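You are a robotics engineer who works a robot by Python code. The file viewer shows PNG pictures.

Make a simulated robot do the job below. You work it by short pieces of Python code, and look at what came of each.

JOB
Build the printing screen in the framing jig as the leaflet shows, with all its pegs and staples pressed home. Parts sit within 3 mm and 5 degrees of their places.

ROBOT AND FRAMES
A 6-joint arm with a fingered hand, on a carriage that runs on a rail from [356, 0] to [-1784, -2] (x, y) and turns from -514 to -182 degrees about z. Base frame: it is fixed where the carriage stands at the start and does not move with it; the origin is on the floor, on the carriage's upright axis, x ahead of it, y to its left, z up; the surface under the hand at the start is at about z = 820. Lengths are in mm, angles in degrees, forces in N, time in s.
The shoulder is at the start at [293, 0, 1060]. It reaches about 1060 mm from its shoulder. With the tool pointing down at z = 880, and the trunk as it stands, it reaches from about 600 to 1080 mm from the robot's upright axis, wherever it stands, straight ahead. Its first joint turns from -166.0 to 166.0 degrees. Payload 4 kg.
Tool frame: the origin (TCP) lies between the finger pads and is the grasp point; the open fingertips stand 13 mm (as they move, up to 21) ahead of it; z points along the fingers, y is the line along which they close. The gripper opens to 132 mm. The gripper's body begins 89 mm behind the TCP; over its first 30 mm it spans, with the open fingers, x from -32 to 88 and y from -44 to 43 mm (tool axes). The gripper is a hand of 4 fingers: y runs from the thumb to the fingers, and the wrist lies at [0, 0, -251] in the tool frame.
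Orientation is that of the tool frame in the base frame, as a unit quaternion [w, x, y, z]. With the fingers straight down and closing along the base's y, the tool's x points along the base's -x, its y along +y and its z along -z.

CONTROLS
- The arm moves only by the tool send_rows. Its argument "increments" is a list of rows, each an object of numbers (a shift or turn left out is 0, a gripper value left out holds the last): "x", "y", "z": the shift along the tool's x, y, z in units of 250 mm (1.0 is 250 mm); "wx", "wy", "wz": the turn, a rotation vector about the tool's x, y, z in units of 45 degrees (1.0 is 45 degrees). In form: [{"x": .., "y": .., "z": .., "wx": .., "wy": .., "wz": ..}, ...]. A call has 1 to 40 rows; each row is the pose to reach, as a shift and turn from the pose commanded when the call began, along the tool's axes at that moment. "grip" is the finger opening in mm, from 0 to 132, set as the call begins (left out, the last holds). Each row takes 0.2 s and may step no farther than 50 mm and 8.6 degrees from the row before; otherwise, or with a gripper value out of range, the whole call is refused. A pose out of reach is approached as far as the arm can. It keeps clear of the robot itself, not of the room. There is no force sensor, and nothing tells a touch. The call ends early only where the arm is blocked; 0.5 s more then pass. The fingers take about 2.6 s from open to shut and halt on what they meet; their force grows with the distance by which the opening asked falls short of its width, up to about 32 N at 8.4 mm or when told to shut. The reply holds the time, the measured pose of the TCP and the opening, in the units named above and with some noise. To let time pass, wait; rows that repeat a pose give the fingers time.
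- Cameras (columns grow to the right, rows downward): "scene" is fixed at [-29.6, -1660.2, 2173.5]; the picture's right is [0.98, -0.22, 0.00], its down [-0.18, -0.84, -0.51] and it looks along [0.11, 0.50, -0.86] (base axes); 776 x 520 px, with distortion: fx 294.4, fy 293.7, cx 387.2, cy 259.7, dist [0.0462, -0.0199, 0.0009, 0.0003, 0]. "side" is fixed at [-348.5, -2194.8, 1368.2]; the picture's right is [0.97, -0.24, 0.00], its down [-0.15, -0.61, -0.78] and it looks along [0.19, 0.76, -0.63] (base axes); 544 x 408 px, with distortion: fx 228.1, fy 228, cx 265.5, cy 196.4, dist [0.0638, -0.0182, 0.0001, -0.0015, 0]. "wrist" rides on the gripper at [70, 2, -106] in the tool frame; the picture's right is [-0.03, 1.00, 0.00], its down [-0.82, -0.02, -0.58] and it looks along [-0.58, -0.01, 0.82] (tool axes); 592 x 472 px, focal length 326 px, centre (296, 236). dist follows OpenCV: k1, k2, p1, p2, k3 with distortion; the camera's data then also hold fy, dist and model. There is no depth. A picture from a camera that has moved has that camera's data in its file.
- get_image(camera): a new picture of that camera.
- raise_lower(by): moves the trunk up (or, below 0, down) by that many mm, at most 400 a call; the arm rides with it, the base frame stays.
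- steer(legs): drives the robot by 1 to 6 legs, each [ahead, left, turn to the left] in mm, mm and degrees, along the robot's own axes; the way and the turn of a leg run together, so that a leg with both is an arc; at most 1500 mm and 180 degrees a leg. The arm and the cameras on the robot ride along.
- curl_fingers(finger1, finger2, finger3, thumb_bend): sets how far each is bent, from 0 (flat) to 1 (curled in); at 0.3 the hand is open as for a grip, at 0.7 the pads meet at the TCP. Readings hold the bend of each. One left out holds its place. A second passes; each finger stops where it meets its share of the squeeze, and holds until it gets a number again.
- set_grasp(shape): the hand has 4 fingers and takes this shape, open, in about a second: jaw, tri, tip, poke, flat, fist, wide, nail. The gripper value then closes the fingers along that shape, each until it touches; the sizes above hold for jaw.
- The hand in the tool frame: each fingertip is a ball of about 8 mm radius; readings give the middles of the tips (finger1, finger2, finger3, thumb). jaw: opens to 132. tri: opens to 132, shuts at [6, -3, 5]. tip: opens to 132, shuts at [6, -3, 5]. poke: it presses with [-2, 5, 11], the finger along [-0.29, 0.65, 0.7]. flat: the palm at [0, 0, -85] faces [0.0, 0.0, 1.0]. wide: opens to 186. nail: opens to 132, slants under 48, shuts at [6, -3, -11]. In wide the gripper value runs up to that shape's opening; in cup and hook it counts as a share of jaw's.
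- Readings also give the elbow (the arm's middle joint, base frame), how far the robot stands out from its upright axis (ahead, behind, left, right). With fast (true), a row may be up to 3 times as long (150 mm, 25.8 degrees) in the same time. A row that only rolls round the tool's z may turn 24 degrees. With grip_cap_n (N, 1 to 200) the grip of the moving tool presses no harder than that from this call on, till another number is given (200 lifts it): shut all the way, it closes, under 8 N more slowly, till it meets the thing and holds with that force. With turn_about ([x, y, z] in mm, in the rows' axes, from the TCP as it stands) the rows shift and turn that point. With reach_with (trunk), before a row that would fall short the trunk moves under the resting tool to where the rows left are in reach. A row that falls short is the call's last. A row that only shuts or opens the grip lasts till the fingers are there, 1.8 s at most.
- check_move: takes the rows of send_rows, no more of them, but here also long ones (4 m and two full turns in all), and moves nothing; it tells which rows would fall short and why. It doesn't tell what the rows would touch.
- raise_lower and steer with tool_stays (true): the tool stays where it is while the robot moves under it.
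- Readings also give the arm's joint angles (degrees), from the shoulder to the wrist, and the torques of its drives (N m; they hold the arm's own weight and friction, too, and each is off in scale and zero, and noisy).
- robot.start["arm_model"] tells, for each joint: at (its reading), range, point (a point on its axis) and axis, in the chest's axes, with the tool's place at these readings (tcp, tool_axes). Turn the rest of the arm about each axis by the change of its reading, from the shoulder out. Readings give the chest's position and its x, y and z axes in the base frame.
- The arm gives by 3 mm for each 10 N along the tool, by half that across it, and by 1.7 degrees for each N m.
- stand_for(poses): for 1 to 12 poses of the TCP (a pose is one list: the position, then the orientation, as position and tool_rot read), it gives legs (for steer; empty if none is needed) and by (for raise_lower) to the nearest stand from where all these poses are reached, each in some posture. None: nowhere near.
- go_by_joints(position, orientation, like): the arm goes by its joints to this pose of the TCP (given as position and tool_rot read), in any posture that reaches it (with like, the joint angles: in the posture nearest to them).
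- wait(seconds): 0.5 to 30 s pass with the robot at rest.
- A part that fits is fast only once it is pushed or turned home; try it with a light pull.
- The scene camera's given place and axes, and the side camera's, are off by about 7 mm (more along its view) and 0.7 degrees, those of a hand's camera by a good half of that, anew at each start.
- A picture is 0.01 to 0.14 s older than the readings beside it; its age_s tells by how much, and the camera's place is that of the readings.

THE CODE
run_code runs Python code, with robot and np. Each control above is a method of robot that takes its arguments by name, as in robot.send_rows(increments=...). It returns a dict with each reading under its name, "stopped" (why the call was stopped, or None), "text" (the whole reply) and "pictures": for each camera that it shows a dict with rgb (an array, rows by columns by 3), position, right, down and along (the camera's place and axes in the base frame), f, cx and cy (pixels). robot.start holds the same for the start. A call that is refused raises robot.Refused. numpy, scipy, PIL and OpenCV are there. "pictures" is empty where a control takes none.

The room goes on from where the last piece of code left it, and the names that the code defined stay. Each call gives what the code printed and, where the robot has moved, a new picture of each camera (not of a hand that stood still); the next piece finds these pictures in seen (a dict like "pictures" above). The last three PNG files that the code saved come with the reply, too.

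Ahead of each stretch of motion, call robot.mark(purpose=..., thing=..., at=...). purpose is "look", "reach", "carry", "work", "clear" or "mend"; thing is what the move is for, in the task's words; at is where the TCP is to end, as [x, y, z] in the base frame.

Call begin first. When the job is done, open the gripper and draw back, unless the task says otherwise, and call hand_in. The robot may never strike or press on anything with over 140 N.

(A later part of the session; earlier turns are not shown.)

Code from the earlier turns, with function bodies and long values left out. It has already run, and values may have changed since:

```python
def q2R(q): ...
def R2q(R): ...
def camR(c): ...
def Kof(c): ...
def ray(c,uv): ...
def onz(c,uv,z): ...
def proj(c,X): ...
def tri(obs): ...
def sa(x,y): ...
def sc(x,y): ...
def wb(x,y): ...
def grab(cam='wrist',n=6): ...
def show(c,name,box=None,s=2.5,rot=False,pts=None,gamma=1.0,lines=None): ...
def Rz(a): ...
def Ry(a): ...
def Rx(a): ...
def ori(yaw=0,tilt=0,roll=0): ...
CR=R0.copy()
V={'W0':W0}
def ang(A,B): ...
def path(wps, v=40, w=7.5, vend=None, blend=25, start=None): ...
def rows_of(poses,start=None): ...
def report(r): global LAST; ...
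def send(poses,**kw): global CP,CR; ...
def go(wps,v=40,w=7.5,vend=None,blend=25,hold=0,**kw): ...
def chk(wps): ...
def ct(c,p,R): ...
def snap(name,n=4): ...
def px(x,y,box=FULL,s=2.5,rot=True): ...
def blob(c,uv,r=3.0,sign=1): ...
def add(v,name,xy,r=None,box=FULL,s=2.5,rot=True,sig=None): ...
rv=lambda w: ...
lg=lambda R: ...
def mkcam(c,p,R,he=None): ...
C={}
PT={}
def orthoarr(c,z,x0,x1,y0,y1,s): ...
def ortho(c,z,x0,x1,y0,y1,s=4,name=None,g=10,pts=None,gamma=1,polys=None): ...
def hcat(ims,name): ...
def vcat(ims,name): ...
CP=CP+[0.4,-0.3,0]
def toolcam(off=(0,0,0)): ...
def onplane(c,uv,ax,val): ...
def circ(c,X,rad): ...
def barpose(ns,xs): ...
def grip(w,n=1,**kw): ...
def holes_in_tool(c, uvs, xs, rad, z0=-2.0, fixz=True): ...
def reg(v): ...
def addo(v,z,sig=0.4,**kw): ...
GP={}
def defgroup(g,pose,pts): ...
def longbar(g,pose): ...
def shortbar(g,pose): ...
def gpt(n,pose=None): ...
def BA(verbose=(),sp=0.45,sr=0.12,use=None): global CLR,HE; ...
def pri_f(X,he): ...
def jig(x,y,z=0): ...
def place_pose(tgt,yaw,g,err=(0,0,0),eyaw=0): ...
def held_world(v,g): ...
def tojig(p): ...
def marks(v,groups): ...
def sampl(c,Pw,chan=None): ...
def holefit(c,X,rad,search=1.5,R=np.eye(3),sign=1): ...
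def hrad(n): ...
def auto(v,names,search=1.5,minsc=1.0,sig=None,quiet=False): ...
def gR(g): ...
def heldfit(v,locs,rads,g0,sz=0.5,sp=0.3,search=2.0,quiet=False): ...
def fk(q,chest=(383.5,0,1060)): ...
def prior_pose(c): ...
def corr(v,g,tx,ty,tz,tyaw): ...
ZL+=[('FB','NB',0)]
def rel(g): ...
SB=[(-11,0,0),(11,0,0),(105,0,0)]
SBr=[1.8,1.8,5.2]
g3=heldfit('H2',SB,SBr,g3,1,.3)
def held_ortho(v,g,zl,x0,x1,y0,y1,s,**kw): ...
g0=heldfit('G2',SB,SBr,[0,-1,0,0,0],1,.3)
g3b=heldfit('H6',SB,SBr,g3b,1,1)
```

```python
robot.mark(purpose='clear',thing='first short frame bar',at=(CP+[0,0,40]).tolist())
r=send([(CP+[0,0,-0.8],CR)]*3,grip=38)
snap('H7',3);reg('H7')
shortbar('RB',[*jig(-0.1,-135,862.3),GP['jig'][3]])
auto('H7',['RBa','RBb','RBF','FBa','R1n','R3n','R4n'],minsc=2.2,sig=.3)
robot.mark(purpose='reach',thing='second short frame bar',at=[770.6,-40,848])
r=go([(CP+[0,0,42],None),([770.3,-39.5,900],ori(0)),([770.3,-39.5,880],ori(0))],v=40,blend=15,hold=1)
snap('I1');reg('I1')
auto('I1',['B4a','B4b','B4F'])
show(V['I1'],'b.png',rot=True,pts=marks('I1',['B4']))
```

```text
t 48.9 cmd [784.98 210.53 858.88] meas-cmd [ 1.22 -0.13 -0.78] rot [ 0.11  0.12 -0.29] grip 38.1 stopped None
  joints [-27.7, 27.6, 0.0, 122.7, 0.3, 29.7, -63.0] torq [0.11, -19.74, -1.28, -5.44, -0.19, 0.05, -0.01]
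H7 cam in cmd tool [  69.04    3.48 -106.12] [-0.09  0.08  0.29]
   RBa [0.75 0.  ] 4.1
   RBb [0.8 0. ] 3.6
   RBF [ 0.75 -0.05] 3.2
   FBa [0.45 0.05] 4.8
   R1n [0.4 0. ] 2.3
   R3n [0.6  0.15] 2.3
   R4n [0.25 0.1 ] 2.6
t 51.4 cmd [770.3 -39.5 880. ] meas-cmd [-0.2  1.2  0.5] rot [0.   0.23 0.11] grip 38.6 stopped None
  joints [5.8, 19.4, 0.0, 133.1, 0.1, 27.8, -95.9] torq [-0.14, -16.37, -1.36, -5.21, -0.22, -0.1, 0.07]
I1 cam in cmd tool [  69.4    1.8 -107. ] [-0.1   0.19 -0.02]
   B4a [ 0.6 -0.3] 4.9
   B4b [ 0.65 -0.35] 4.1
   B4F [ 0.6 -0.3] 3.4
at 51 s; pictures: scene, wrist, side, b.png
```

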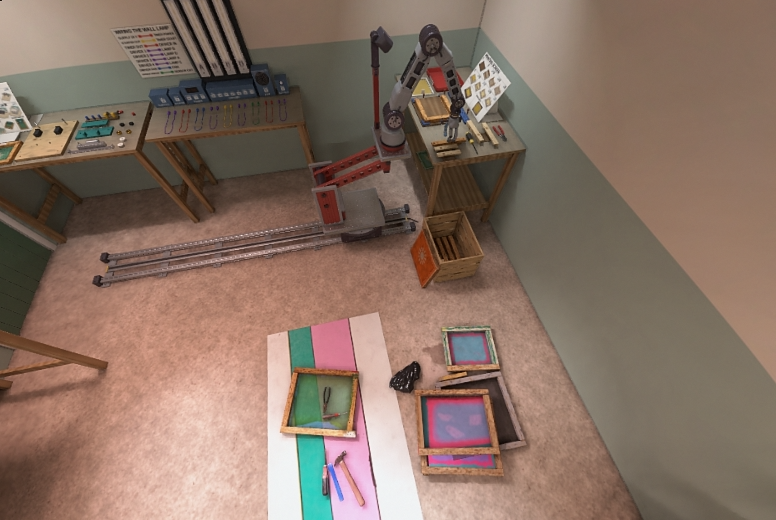

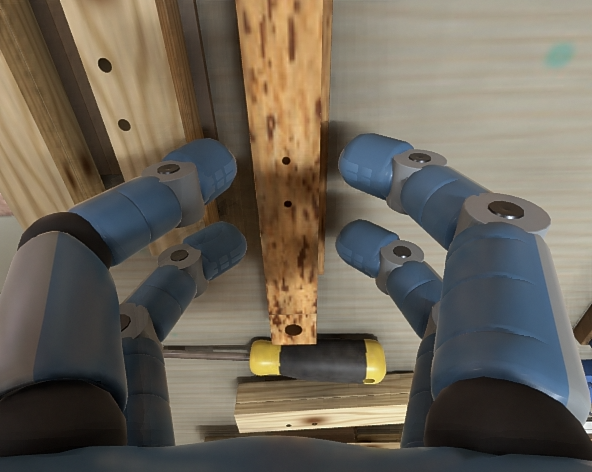

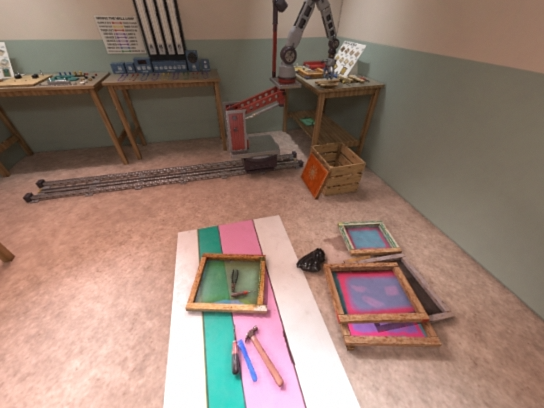

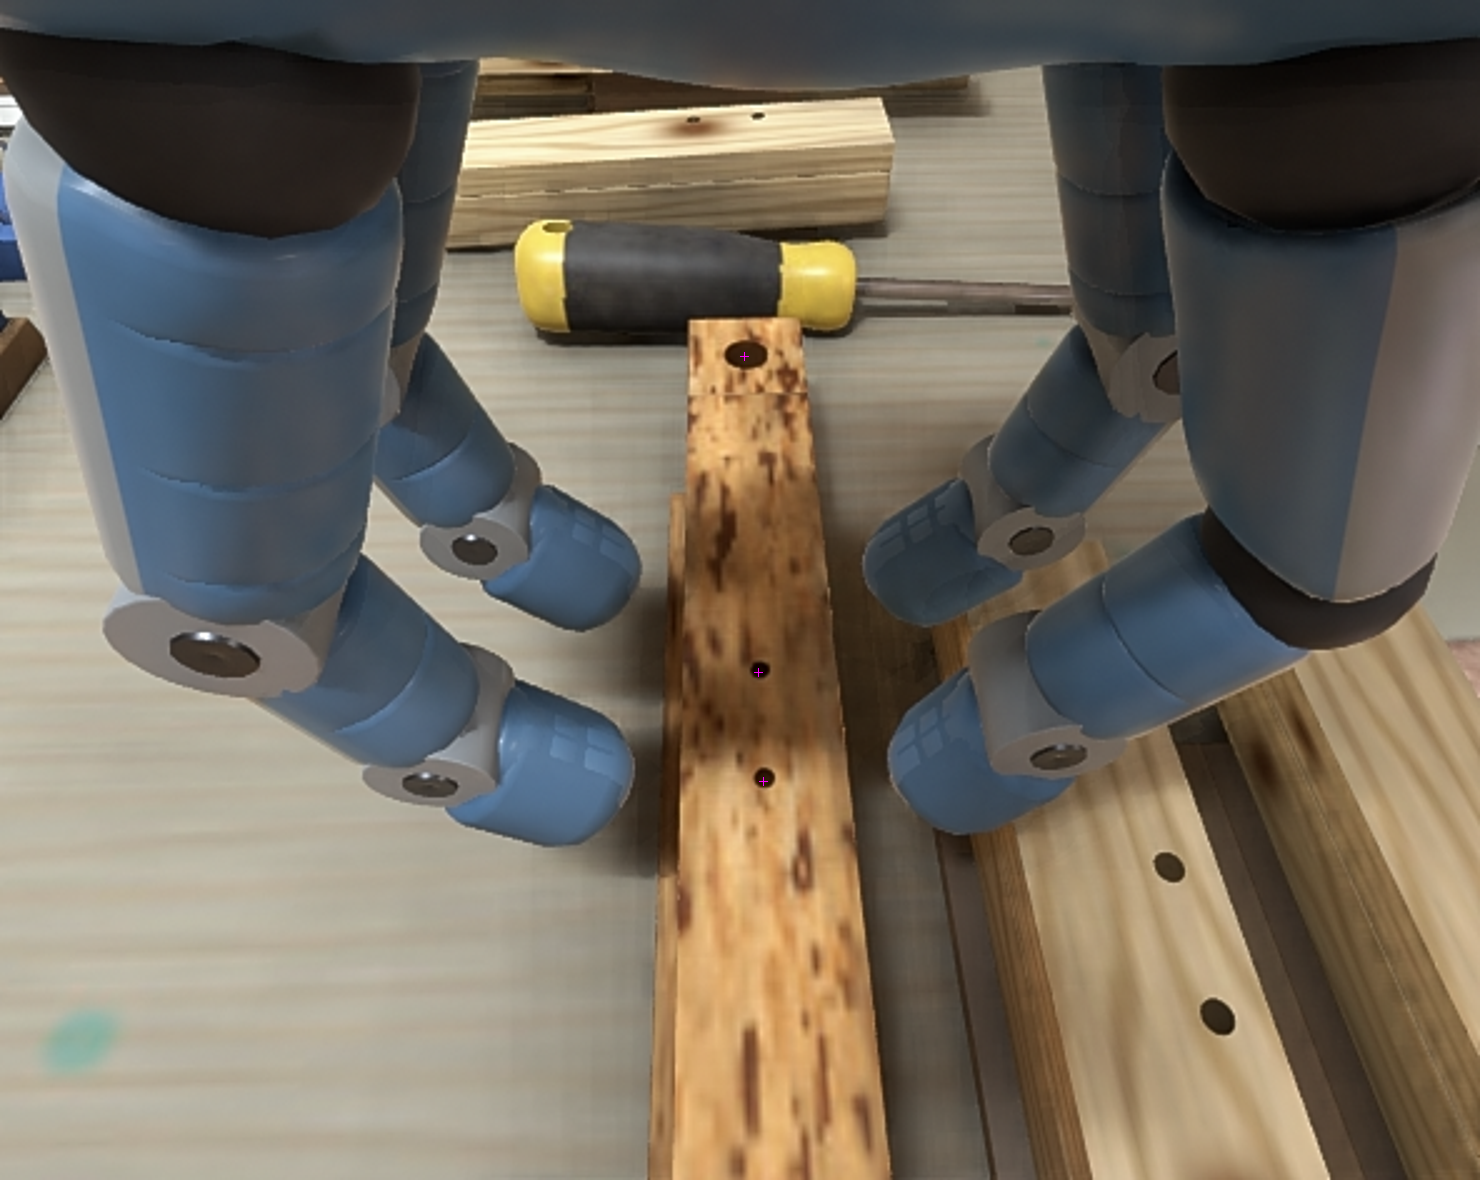

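```python
auto('I1',['S1a','S1b'])
ZL+=[('FB','RB',0)]
BA(['H7','I1'],sp=.5,sr=.07);rel('RB');rel('FB');rel('NB');print(GP['B4'],PT['S1a'],PT['S1b'])
e=C['I1']['tp']-CP
r=go([([GP['B4'][0]-e[0],GP['B4'][1]+0.2-e[1],847.5],ori(GP['B4'][3]))],v=18)
snap('I2',3);g4=heldfit('I2',SB,SBr,[0,0,-2.6,0,0],1,.3)
if np.abs(g4[:2]).max()<2.5:
    r=grip(18,2); snap('I3',3);g4=heldfit('I3',SB,SBr,g4,1,.3)
def crop(v,X,half=25,s=10,**kw):
    u=proj(C[v],X); box=(int(u[0]-half),int(u[1]-half),int(u[0]+half),int(u[1]+half)); print(v,box)
    return show(V[v],'tmp.png',box,s=s,rot=True,**kw)
hcat([crop('W0',[740,515,845]),crop('D1',[915,520,845],30,8),crop('D2',[915,520,845],30,8)],'a.png')
hcat([crop('W0',[1005,262,845]),crop('H1',[1005,262,845],30,8),crop('H2',[1005,262,845],30,8)],'b.png')
```

```text
S1a [0.65 0.1 ] 5.3
   S1b [0.65 0.05] 4.8
HE delta [-3.36  2.08 -1.73  0.01 -0.25 -0.03] sd [0.3  0.23 0.96 0.04 0.04 0.08] clr 1.39 rms 0.16
  H7 [-0.28 -0.03 -0.05 -0.01 -0.   -0.01] vs cmd [ 0.57  0.36 -0.65] [ 0.09  0.1  -0.3 ]
  I1 [-0.54  0.23  0.22 -0.01  0.04  0.02] vs cmd [-0.91  0.61  0.34] [0.03 0.29 0.07]
RB [   0.23 -135.04  862.44] -0.03
FB [105.59   0.02 862.46] 90.04
NB [-105.82    0.05  862.47] -90.10
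[770.82 -40.28 850.42  -0.03] [ 719.84 -106.36  852.27] [ 741.94 -106.55  852.05]
t 52.4 cmd [771.73 -40.69 847.5 ] meas-cmd [0.67 1.39 0.1 ] rot [-0.11  0.11  0.15] grip 38.6 stopped None
  joints [5.8, 24.0, 0.0, 133.4, -0.1, 22.7, -95.7] torq [-0.09, -17.25, -1.08, -3.95, -0.21, 0.03, 0.02]
I2 cam in cmd tool [  67.23    2.85 -107.8 ] [-0.09  0.1  -0.05]
I2 held xyz,yaw,pitch [ 1.43 -0.39 -3.13  0.14 -0.06] res [-0.04  0.04  0.06 -0.05 -0.02 -0.  ] score [3.84 3.86 3.17]
t 53.5 cmd [771.73 -40.69 847.5 ] meas-cmd [ 1.27  0.39 -1.8 ] rot [0.   0.23 0.15] grip 27.3 stopped None
  joints [5.9, 24.2, 0.0, 133.4, 0.1, 22.6, -96.0] torq [0.07, -17.88, -1.22, -4.82, -0.15, -0.01, 0.0]
  tips [[18.4, 19.2, 4.7], [-18.6, 19.2, 4.0], [-18.1, -19.5, 3.7], [18.8, -18.7, 3.7]] [0.64, 0.64, 0.63, 0.62]
I3 cam in cmd tool [  68.33    3.45 -105.6 ] [-0.04  0.34  0.04]
I3 held xyz,yaw,pitch [ 1.56  0.01 -4.95  0.52 -0.18] res [ 0.04  0.16 -0.05 -0.21  0.01  0.01] score [3.95 3.8  1.58]
W0 (532, 87, 582, 137)
D1 (234, 332, 294, 392)
D2 (234, 373, 294, 433)
W0 (286, 273, 336, 323)
H1 (324, 364, 384, 424)
H2 (324, 382, 384, 442)
at 54 s; pictures: scene, wrist, side, a.png, tmp.png, b.png
```

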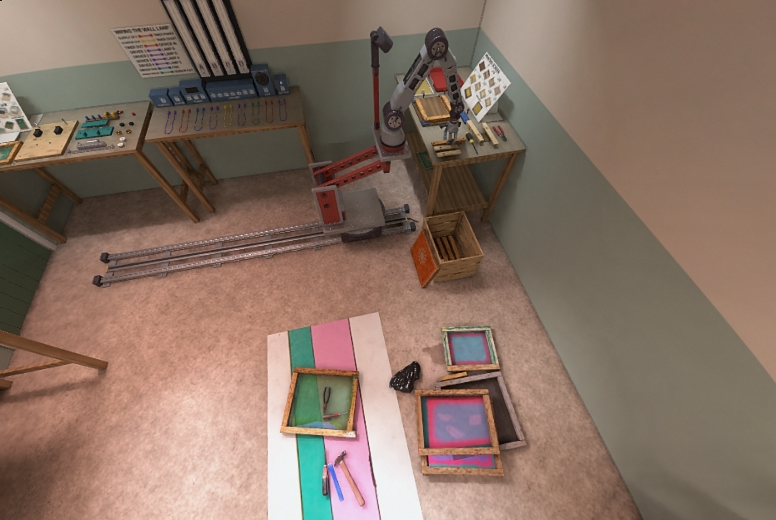

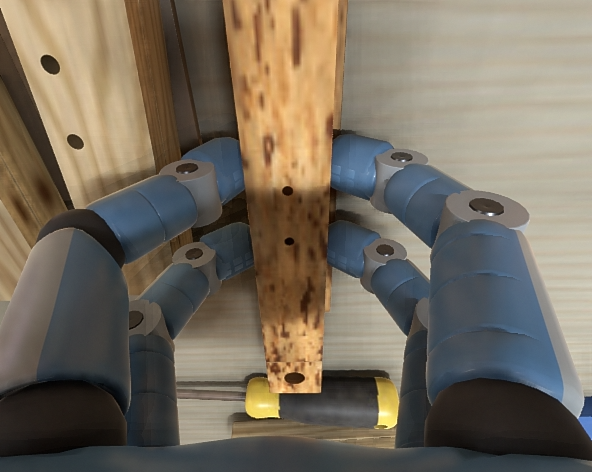

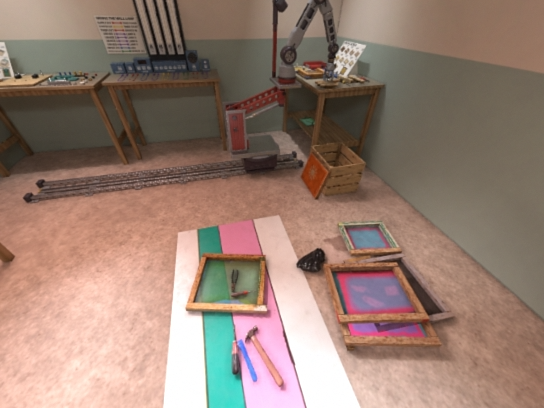

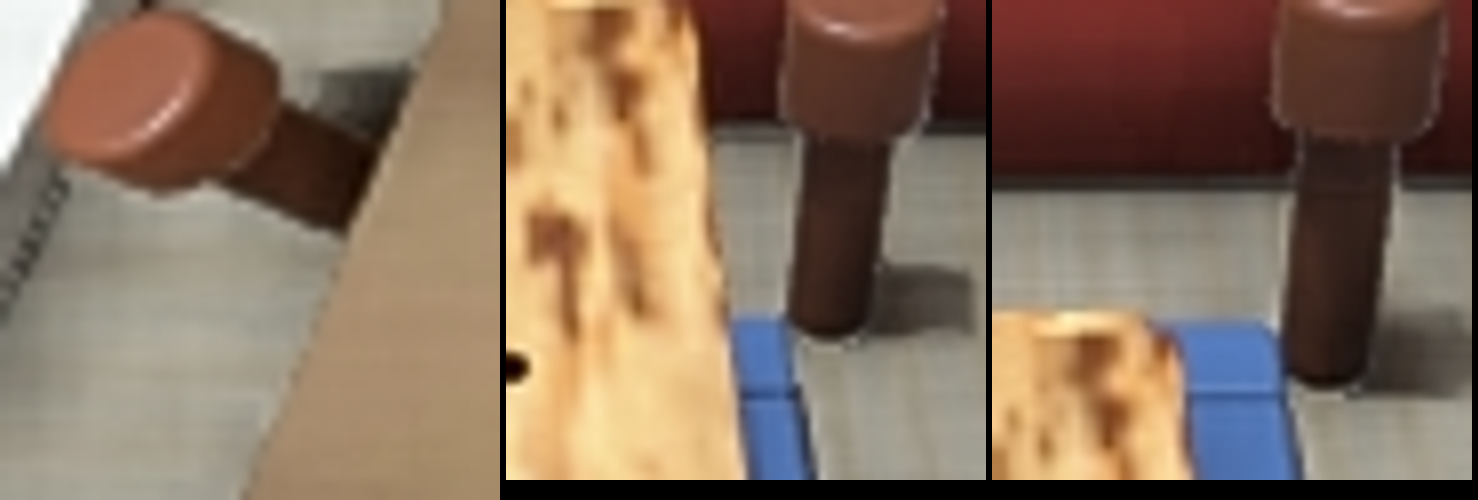

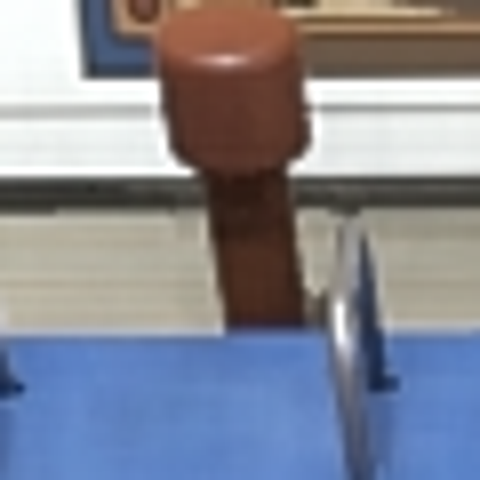

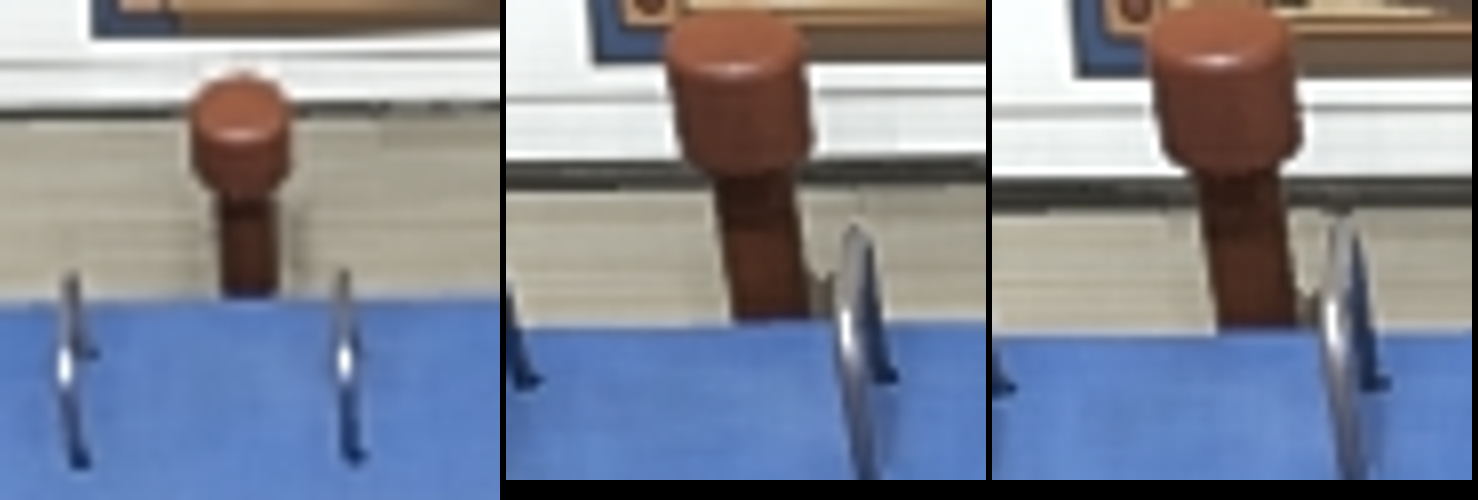

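```python
X,res=tri([(C['W0'],px(241,108,(286,273,336,323),10)),(C['H1'],px(735-506,44,(324,364,384,424),8)),(C['H2'],px(1224-992,34,(324,382,384,442),8))]);print('pegD top',X,res)
PH=X[2]
PEG={'D':X}
PEG['A']=onz(C['W0'],px(125,88,(532,87,582,137),10),PH)
PEG['B']=onz(C['D1'],px(857,199),PH)
print(PEG)
print('B foot',onz(C['D1'],px(828-506,318,(234,332,294,392),8),822.4),onz(C['D2'],px(1325-992,372,(234,373,294,433),8),822.4))
d=np.linalg.norm(C['H2']['position']-X);print('head dia',(1298-1152)/8*((X-C['H2']['position'])@C['H2']['along'])/326.2,'shaft',(1288-1206)/8*((X-[0,0,25]-C['H2']['position'])@C['H2']['along'])/326.2)
def cyl(c,X,rad):
    t=np.linspace(0,2*np.pi,40);return proj(c,np.array(X)+rad*np.c_[np.cos(t),np.sin(t),0*t])
def pegl(c,X,hd=14,L=42): return [cyl(c,X,8),cyl(c,X-[0,0,hd],8),cyl(c,X-[0,0,hd],4.75),cyl(c,X-[0,0,L],4.75)]
hcat([crop(v,PEG[k]-[0,0,20],35,7,lines=pegl(C[v],PEG[k],14,PH-822.4)) for v,k in [('D1','B'),('D2','B'),('H2','D')]],'a.png')
import os; os.remove('tmp.png')
```

```text
pegD top [1020.22  261.44  858.3 ] [array([-0.15,  0.06]), array([-0.1 ,  0.06]), array([ 0.37, -0.17])]
{'D': array([1020.22,  261.44,  858.3 ]), 'A': array([751.51, 522.82, 858.3 ]), 'B': array([929.03, 540.6 , 858.3 ])}
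B foot [928.78 537.45 822.4 ] [928.59 535.48 822.4 ]
head dia 15.533928466642811 shaft 9.36437553554938
D1 (216, 334, 286, 404)
D2 (214, 373, 284, 443)
H2 (316, 378, 386, 448)
at 54 s; pictures: a.png
```

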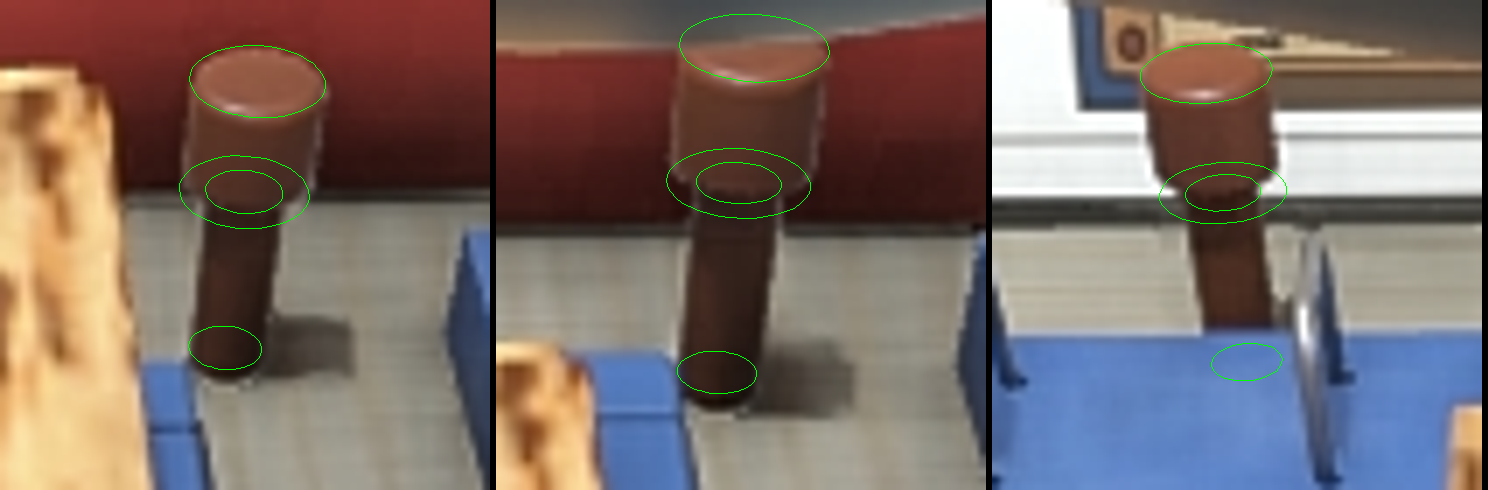

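```python
robot.mark(purpose='mend',thing='second short frame bar: grip shifted to clear a standing peg',at=(CP+[-12,0,0]).tolist())
r=send([(CP.copy(),CR)]*2,grip=37)
r=go([(CP+[-12,0,0.5],None)],v=8)
r=grip(18,2); snap('I4',3);g4=heldfit('I4',SB,SBr,[-10.5,0,-4.5,0.3,-.1],1,.3,search=3)
show(V['I4'],'a.png',rot=True,pts=proj(toolcam(),g4[:3]+np.array(SB)@gR(g4).T))
```

```text
t 54.9 cmd [771.73 -40.69 847.5 ] meas-cmd [ 1.37  0.39 -1.3 ] rot [0.   0.23 0.15] grip 36.8 stopped None
  joints [5.9, 24.1, 0.0, 133.4, 0.1, 22.7, -96.0] torq [0.1, -17.27, -1.24, -4.71, -0.17, -0.02, 0.0]
t 55.8 cmd [759.73 -40.69 848.  ] meas-cmd [ 1.17  1.29 -1.7 ] rot [-0.11  0.11  0.15] grip 36.5 stopped None
  joints [6.1, 23.2, 0.0, 135.4, 0.0, 21.5, -96.1] torq [0.38, -17.13, -1.39, -4.49, -0.31, 0.18, 0.09]
t 57.1 cmd [759.73 -40.69 848.  ] meas-cmd [ 0.97  1.29 -2.2 ] rot [0.   0.23 0.15] grip 26.4 stopped None
  joints [6.1, 23.3, 0.0, 135.4, 0.1, 21.6, -96.2] torq [0.22, -17.56, -1.16, -4.82, -0.18, -0.01, 0.02]
  tips [[17.7, 20.2, 4.3], [-18.1, 20.4, 5.3], [-17.6, -19.6, 4.8], [18.6, -18.7, 4.9]] [0.63, 0.63, 0.64, 0.62]
I4 cam in cmd tool [  69.23    2.65 -104.4 ] [-0.11  0.15 -0.02]
I4 held xyz,yaw,pitch [-11.17   0.28  -4.61   0.33   0.02] res [ 0.    0.07 -0.   -0.11  0.    0.04] score [2.68 3.71 3.49]
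at 57 s; pictures: scene, wrist, side, a.png
```

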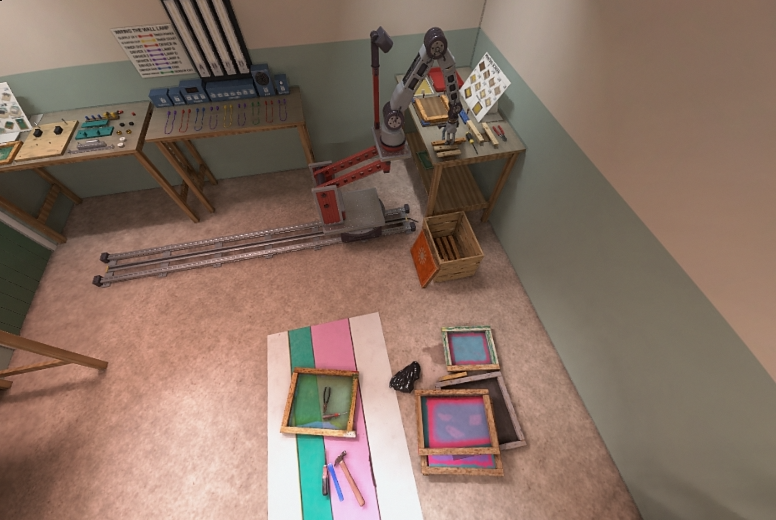

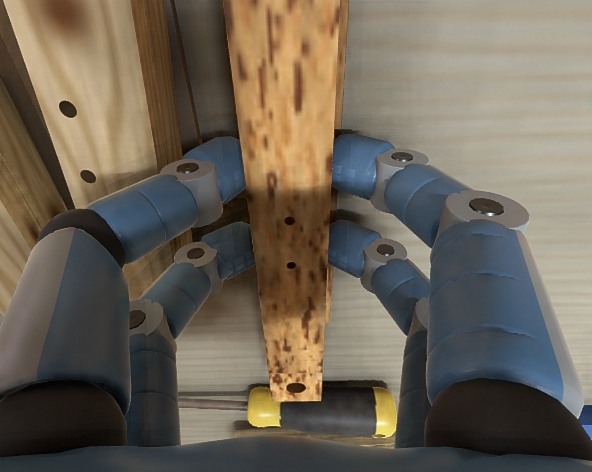

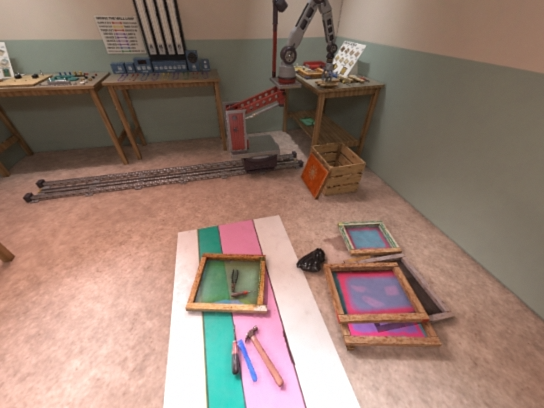

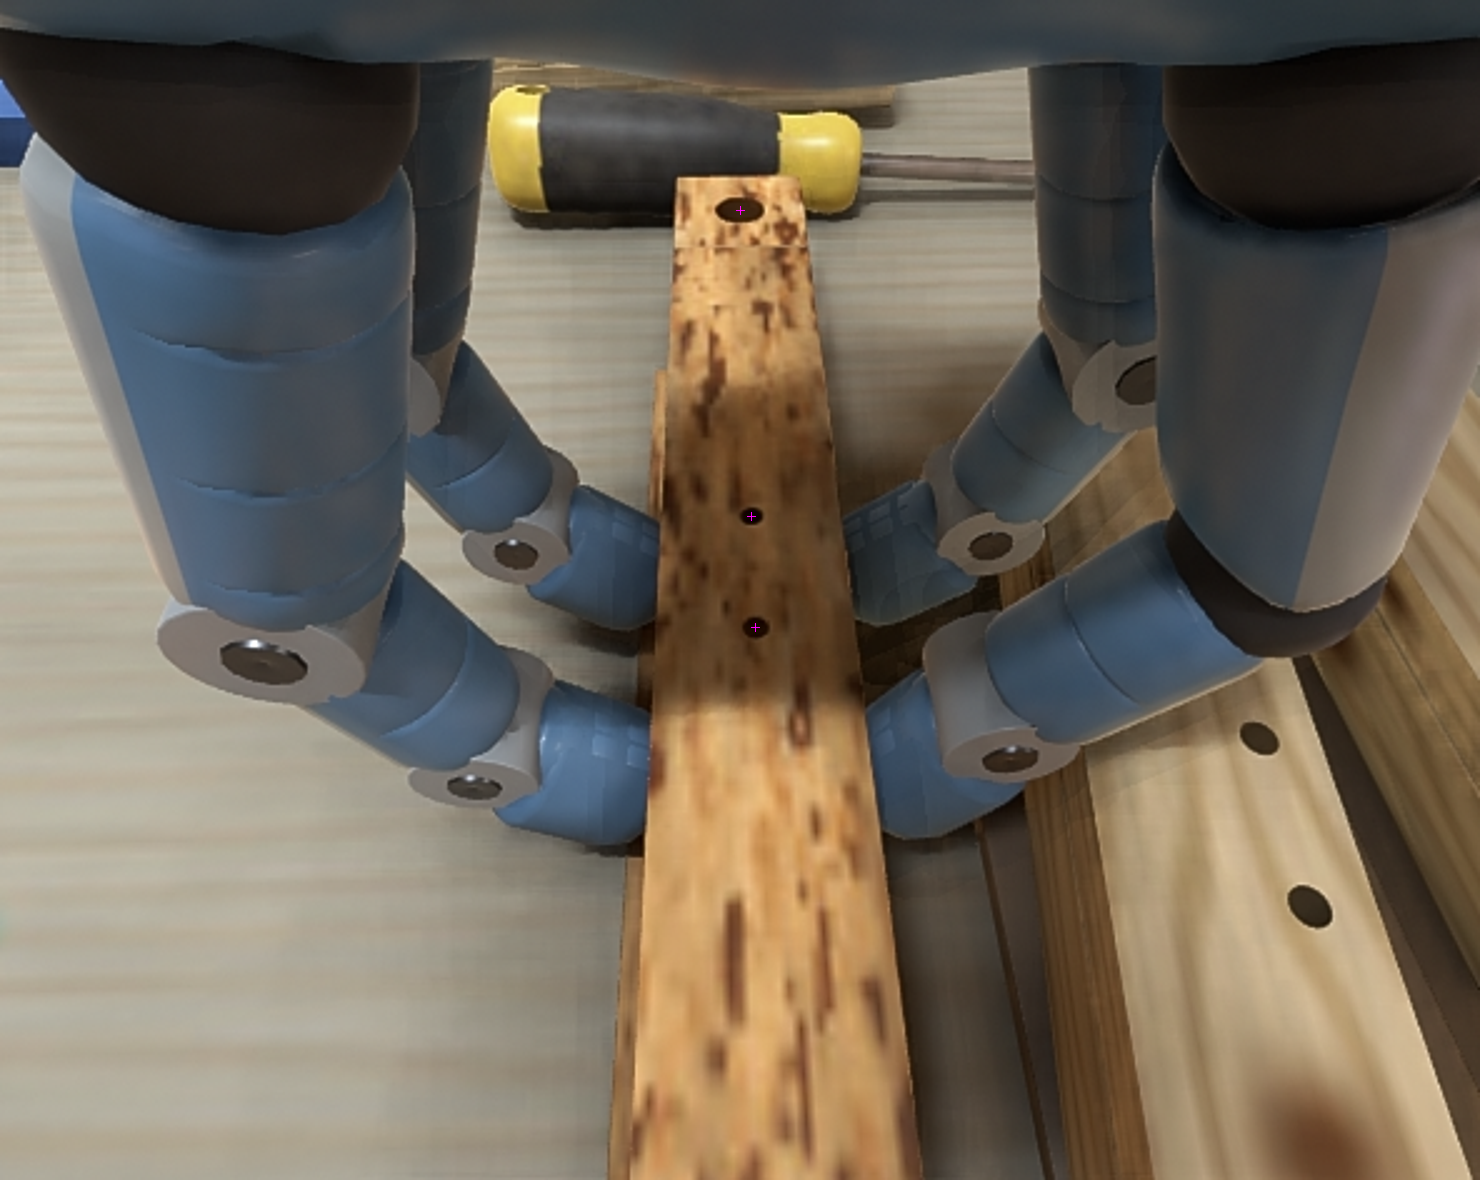

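```python
robot.mark(purpose='carry',thing='second short frame bar',at=[797,481,858])
pT,RT=place_pose(jig(-0.1,135.2,862.4),GP['jig'][3]-180,g4,(0.5,0.8,0),0);print(pT)
r=go([(CP+[0,0,65],None),([775,130,920],ori(-60)),([787,310,920],ori(-120)),(pT+[0,0,55],RT),(pT+[0,0,30],RT)],v=38,w=8,blend=18,vend=4,hold=1)
snap('J1');reg('J1'); g4=heldfit('J1',SB,SBr,g4,1,.3)
show(V['J1'],'a.png',rot=True,pts=marks('J1',['NB','jig']),lines=pegl(C['J1'],np.array([751,521,860.3]),12,38))
```

```text
[796.3  480.69 857.79]
t 63.0 cmd [796.3  480.69 887.79] meas-cmd [1.7  0.71 1.31] rot [0.23 0.12 0.01] grip 26.2 stopped None
  joints [-49.3, 42.5, 0.0, 86.5, 0.2, 50.9, 138.8] torq [-0.2, -27.56, -1.15, -8.58, -0.16, -0.1, 0.02]
J1 cam in cmd tool [  70.99    0.6  -106.91] [ 0.23  0.05 -0.18]
J1 held xyz,yaw,pitch [-11.34   0.31  -4.66   0.3    0.17] res [ 0.    0.07 -0.   -0.11  0.    0.04] score [4.19 4.91 4.75]
at 63 s; pictures: scene, wrist, side, a.png
```

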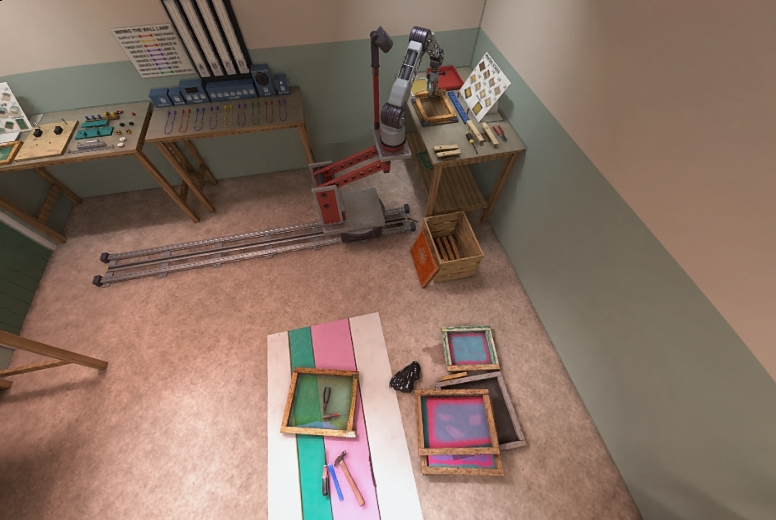

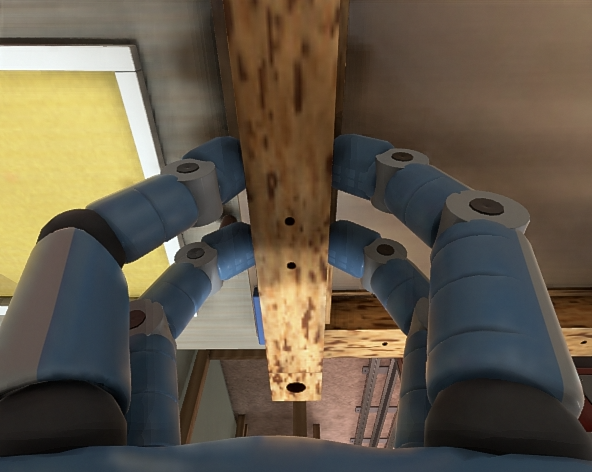

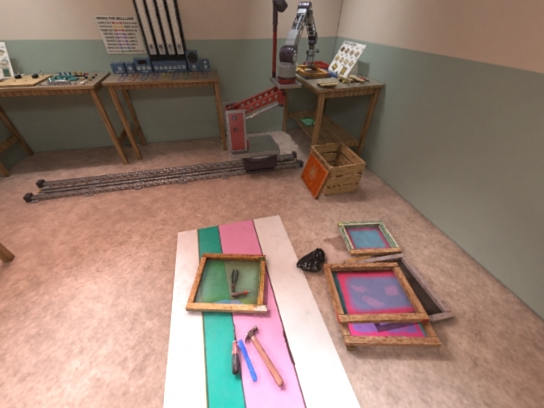

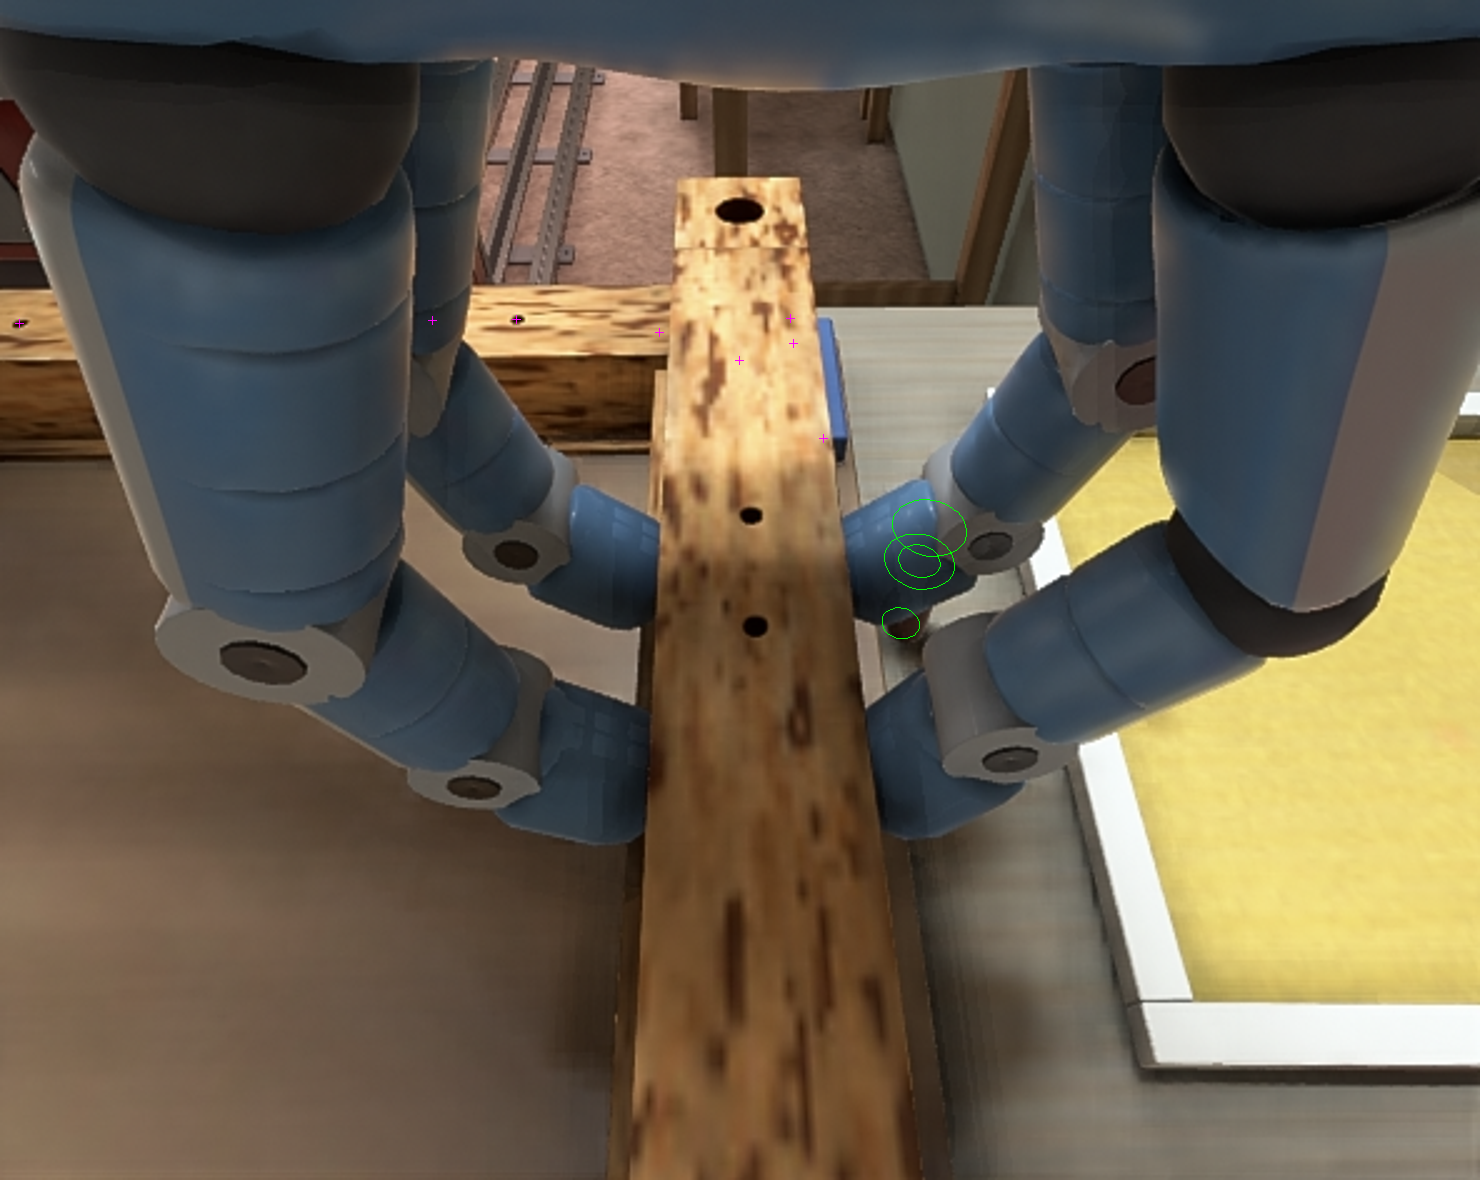

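```python
auto('J1',['NBa','NBc'],minsc=3)
BA(['J1'],sp=.5,sr=.07);rel('NB')
g4=heldfit('J1',SB,SBr,g4,1,.3)
d,dy=corr('J1',g4,-0.1,135.4,879,-180)
r=go([(CP+d,Rz(dy)@CR)],v=6,vend=2,hold=1)
snap('J2',3);reg('J2');g4=heldfit('J2',SB,SBr,g4,1,.3)
auto('J2',['NBa','NBc'],minsc=3,sig=.3)
BA(['J2'],sp=.5,sr=.07)
d,dy=corr('J2',g4,-0.1,135.3,866,-180)
hcat([held_ortho(v,g,0,-50,110,-35,35,7) for v,g in [('I4',g4),('J2',g4)]],'a.png')
```

```text
NBa [-0.2   0.45] 4.9
   NBc [0.  0.3] 5.1
HE delta [-3.35  2.13 -1.73  0.01 -0.25 -0.02] sd [0.28 0.21 0.96 0.04 0.04 0.08] clr 1.39 rms 0.16
  J1 [-0.06 -0.27 -0.1  -0.01 -0.   -0.01] vs cmd [1.25 0.59 0.55] [0.22 0.02 0.07]
NB [-105.82    0.2   862.51] -90.08
J1 held xyz,yaw,pitch [-11.25   0.37  -4.79   0.3    0.23] res [ 0.    0.05 -0.   -0.07  0.    0.02] score [4.19 4.91 4.75]
now [  0.56 134.83 893.13] yaw -179.90 pitch -0.20 d [ -0.66   0.57 -14.13] dyaw -0.10
t 64.0 cmd [795.65 481.26 873.65] meas-cmd [1.35 0.44 0.05] rot [0.23 0.12 0.23] grip 26.2 stopped None
  joints [-49.4, 43.6, 0.0, 86.9, 0.2, 49.4, 138.8] torq [0.48, -28.14, -1.49, -8.43, -0.13, -0.07, -0.01]
J2 cam in cmd tool [  70.75    0.95 -107.45] [ 0.22 -0.04 -0.23]
J2 held xyz,yaw,pitch [-11.14   0.35  -4.92   0.3    0.27] res [-0.05  0.04  0.07 -0.06 -0.02  0.02] score [4.23 4.92 4.77]
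   NBa [-0.7  -0.35] 5.1
   NBc outside
HE delta [-3.34  2.11 -1.73  0.01 -0.25 -0.02] sd [0.28 0.21 0.96 0.04 0.04 0.08] clr 1.39 rms 0.16
  J2 [ 0.12  0.13 -0.25  0.01 -0.01 -0.  ] vs cmd [1.18 0.75 0.1 ] [0.23 0.05 0.23]
now [ -0.04 135.57 878.68] yaw -179.84 pitch -0.22 d [ -0.06  -0.27 -12.68] dyaw -0.16
at 64 s; pictures: scene, wrist, side, a.png
```

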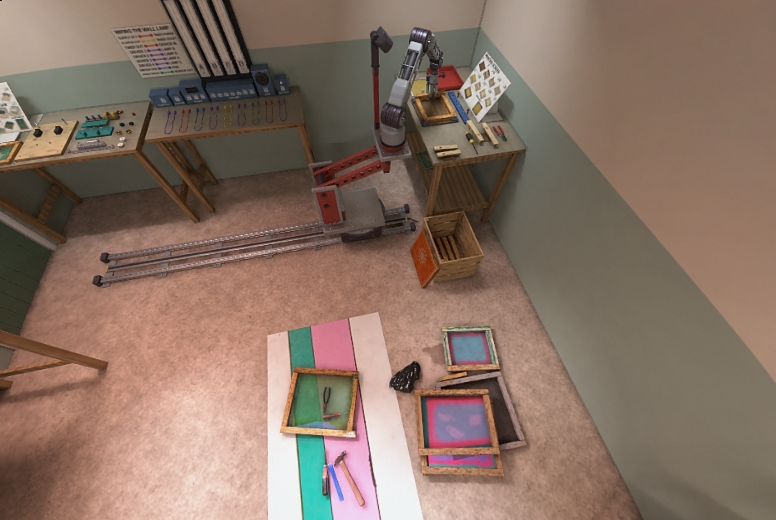

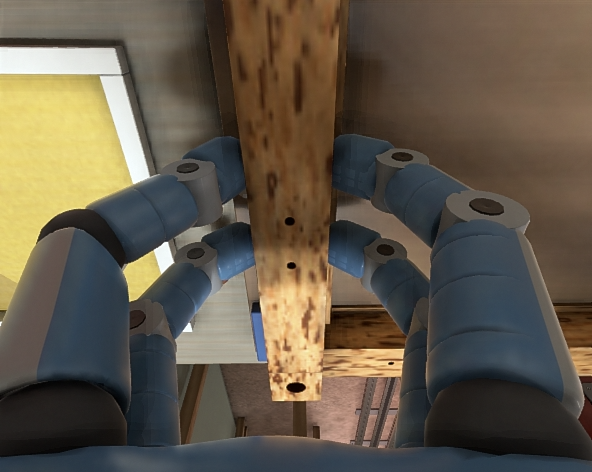

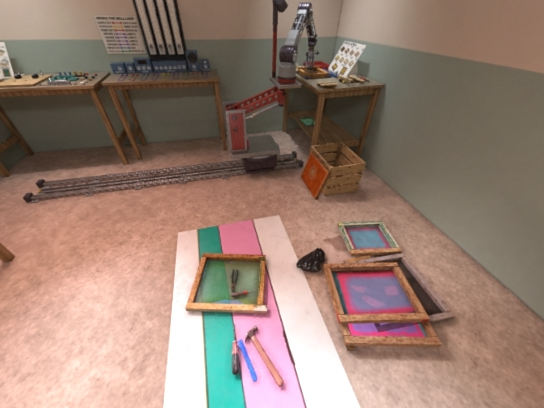

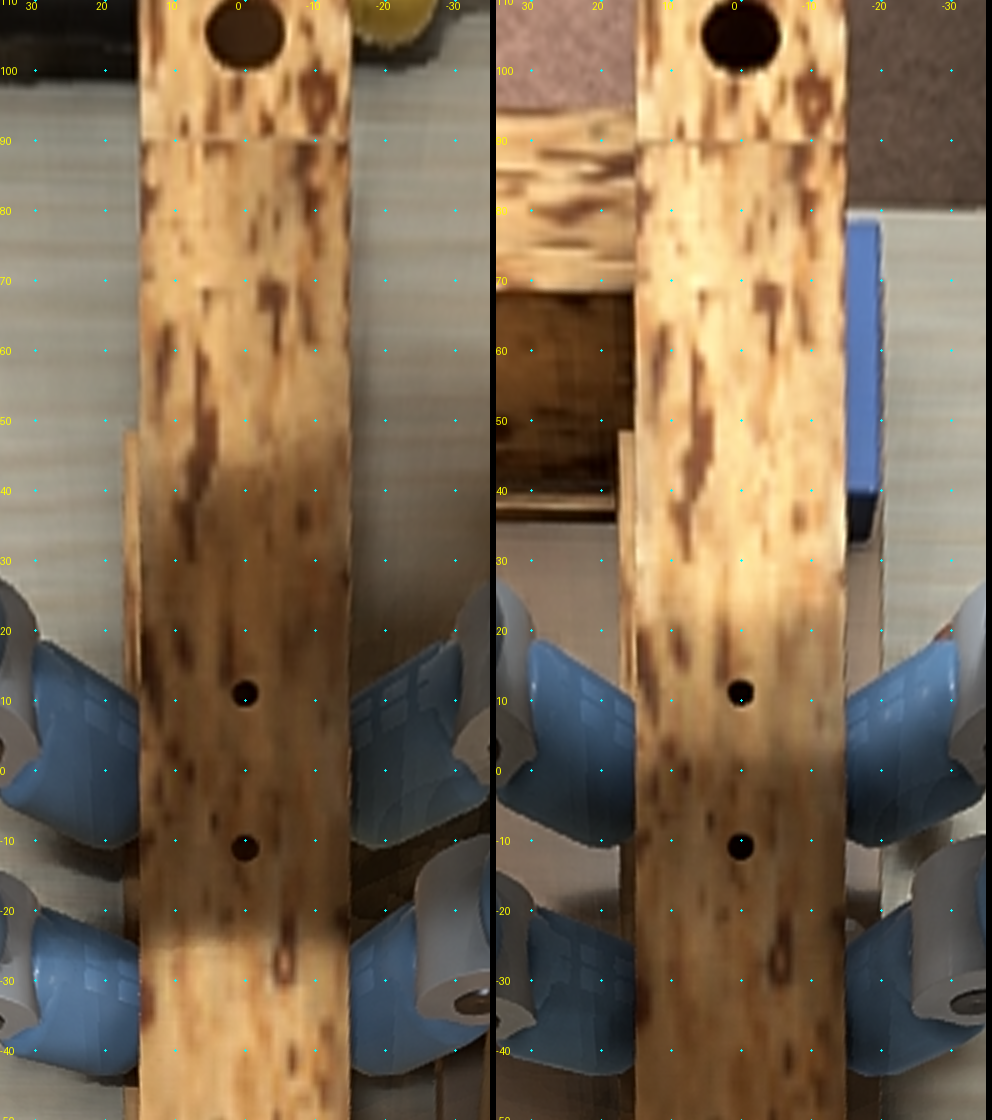

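```python
r=go([(CP+[d[0],d[1]*.5,-12.5],Rz(dy*.7)@CR)],v=3,vend=2)
snap('J3',3);reg('J3');g4b=heldfit('J3',SB,SBr,g4,1,1)
auto('J3',['NBa'],minsc=3,sig=.3)
BA(['J3'],sp=.5,sr=.07)
d,dy=corr('J3',g4b,-0.1,135.1,862.2,-180)
```

```text
t 65.5 cmd [795.59 481.12 861.15] meas-cmd [0.61 0.78 0.95] rot [ 0.11  0.   -0.12] grip 26.2 stopped None
  joints [-49.5, 44.5, 0.0, 87.2, 0.2, 48.1, 139.3] torq [-0.32, -28.58, -1.67, -8.17, -0.09, -0.14, 0.11]
J3 cam in cmd tool [  70.41    0.97 -107.55] [ 0.19 -0.03  0.03]
J3 held xyz,yaw,pitch [-11.09   0.42  -4.92   0.13   0.24] res [ 0.05 -0.   -0.07  0.    0.02 -0.  ] score [3.85 4.88 4.79]
   NBa [-0.5   0.15] 4.8
HE delta [-3.32  2.12 -1.73  0.01 -0.25 -0.02] sd [0.28 0.21 0.96 0.04 0.04 0.08] clr 1.39 rms 0.16
  J3 [ 0.12 -0.15 -0.13  0.   -0.01  0.01] vs cmd [0.66 1.03 0.84] [ 0.2  -0.01 -0.06]
now [ -0.57 135.72 866.9 ] yaw 179.93 pitch -0.25 d [ 0.47 -0.62 -4.7 ] dyaw 0.07
at 65 s; pictures: scene, wrist, side
```

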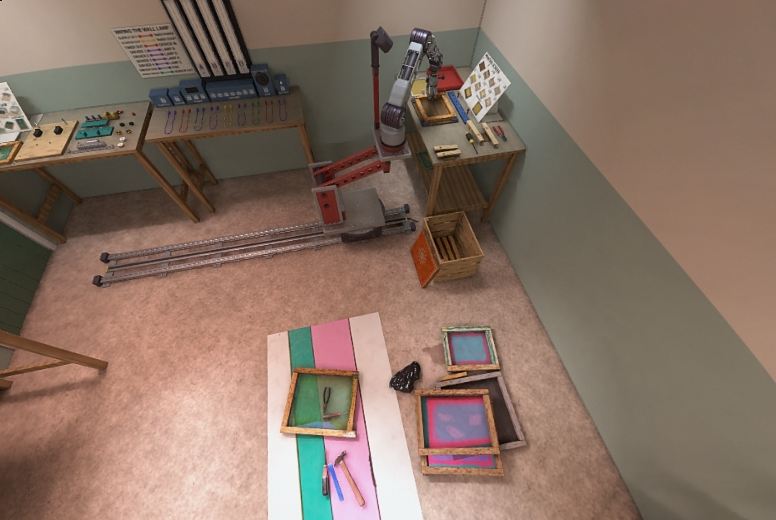

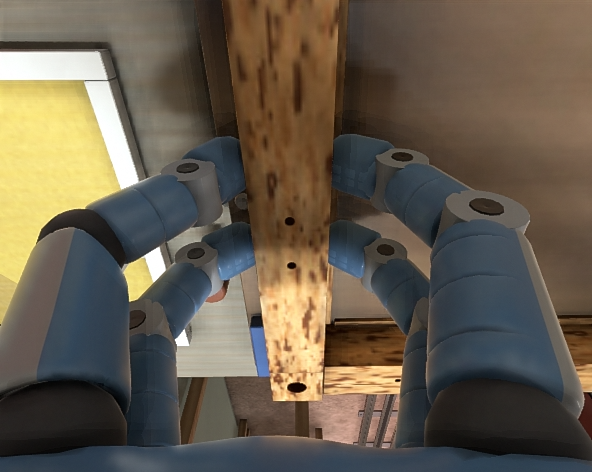

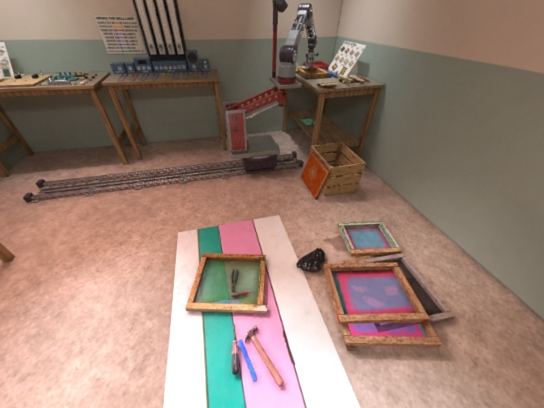

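```python
r=go([(CP+[0.3,-0.5,-4.6],None)],v=3,vend=2)
robot.mark(purpose='clear',thing='second short frame bar',at=(CP+[0,0,40]).tolist())
r=send([(CP.copy(),CR)]*3,grip=37)
snap('J4',3);reg('J4')
shortbar('LB',[*jig(-0.1,135.2,862.4),GP['jig'][3]-180])
auto('J4',['LBa','LBb','LBF','NBa'],minsc=2.2,sig=.3)
robot.mark(purpose='reach',thing='first peg',at=[751,521,862])
r=go([(CP+[0,0,50],None),([751,521,935],ori(-90))],v=35,w=8,blend=20)
r=robot.set_grasp(shape='tip');report(r);print(r['fingertips'],r['bend'])
snap('K1');reg('K1')
show(V['K1'],'a.png',rot=True,pts=marks('K1',['NB','LB','FB','RB','jig']),lines=pegl(C['K1'],np.array([751,521,860.3]),12,38))
```

```text
t 66.1 cmd [795.89 480.62 856.55] meas-cmd [-0.19  2.48  1.45] rot [ 0.11  0.11 -0.12] grip 26.2 stopped None
  joints [-49.5, 44.9, 0.0, 87.3, 0.2, 47.7, 139.3] torq [0.41, -28.18, -1.29, -8.14, 0.01, -0.03, -0.01]
t 67.7 cmd [795.89 480.62 856.55] meas-cmd [-0.29  2.48  1.45] rot [ 0.23  0.   -0.01] grip 36.4 stopped None
  joints [-49.5, 44.9, 0.0, 87.4, 0.2, 47.6, 139.3] torq [0.24, -27.88, -1.36, -8.03, -0.17, -0.01, 0.04]
J4 cam in cmd tool [  69.61   -0.63 -107.55] [ 0.24 -0.04  0.18]
   LBa [-1.4  1.2] 1.7
   LBb [-1.35  1.3 ] 2.3
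   LBF [-1.2  1.6] 4.6
   NBa [-0.5   0.65] 4.9
t 71.0 cmd [751. 521. 935.] meas-cmd [0.9 1.2 0.2] rot [ 0.   -0.16 -0.32] grip 35.9 stopped None
  joints [-54.9, 39.8, 0.0, 83.4, 0.0, 56.9, 55.2] torq [0.03, -26.39, -1.18, -9.04, -0.14, 0.07, 0.01]
t 71.9 cmd [751. 521. 935.] meas-cmd [0.8 1.1 0.1] rot [ 0.08 -0.08  0.16] grip 126.5 stopped None
  joints [-54.9, 39.8, 0.0, 83.4, 0.0, 56.9, 54.7] torq [0.11, -27.03, -1.28, -8.46, -0.11, -0.03, 0.03]
[[17.7, 73.5, 5.4], [-18.3, 72.6, 4.9], [-17.7, -73.1, 5.1], [18.2, -74.6, 6.2]] [0.31, 0.31, 0.3, 0.32]
K1 cam in cmd tool [  71.1    2.8 -107.7] [-0.01  0.02 -0.1 ]
at 72 s; pictures: scene, wrist, side, a.png
```

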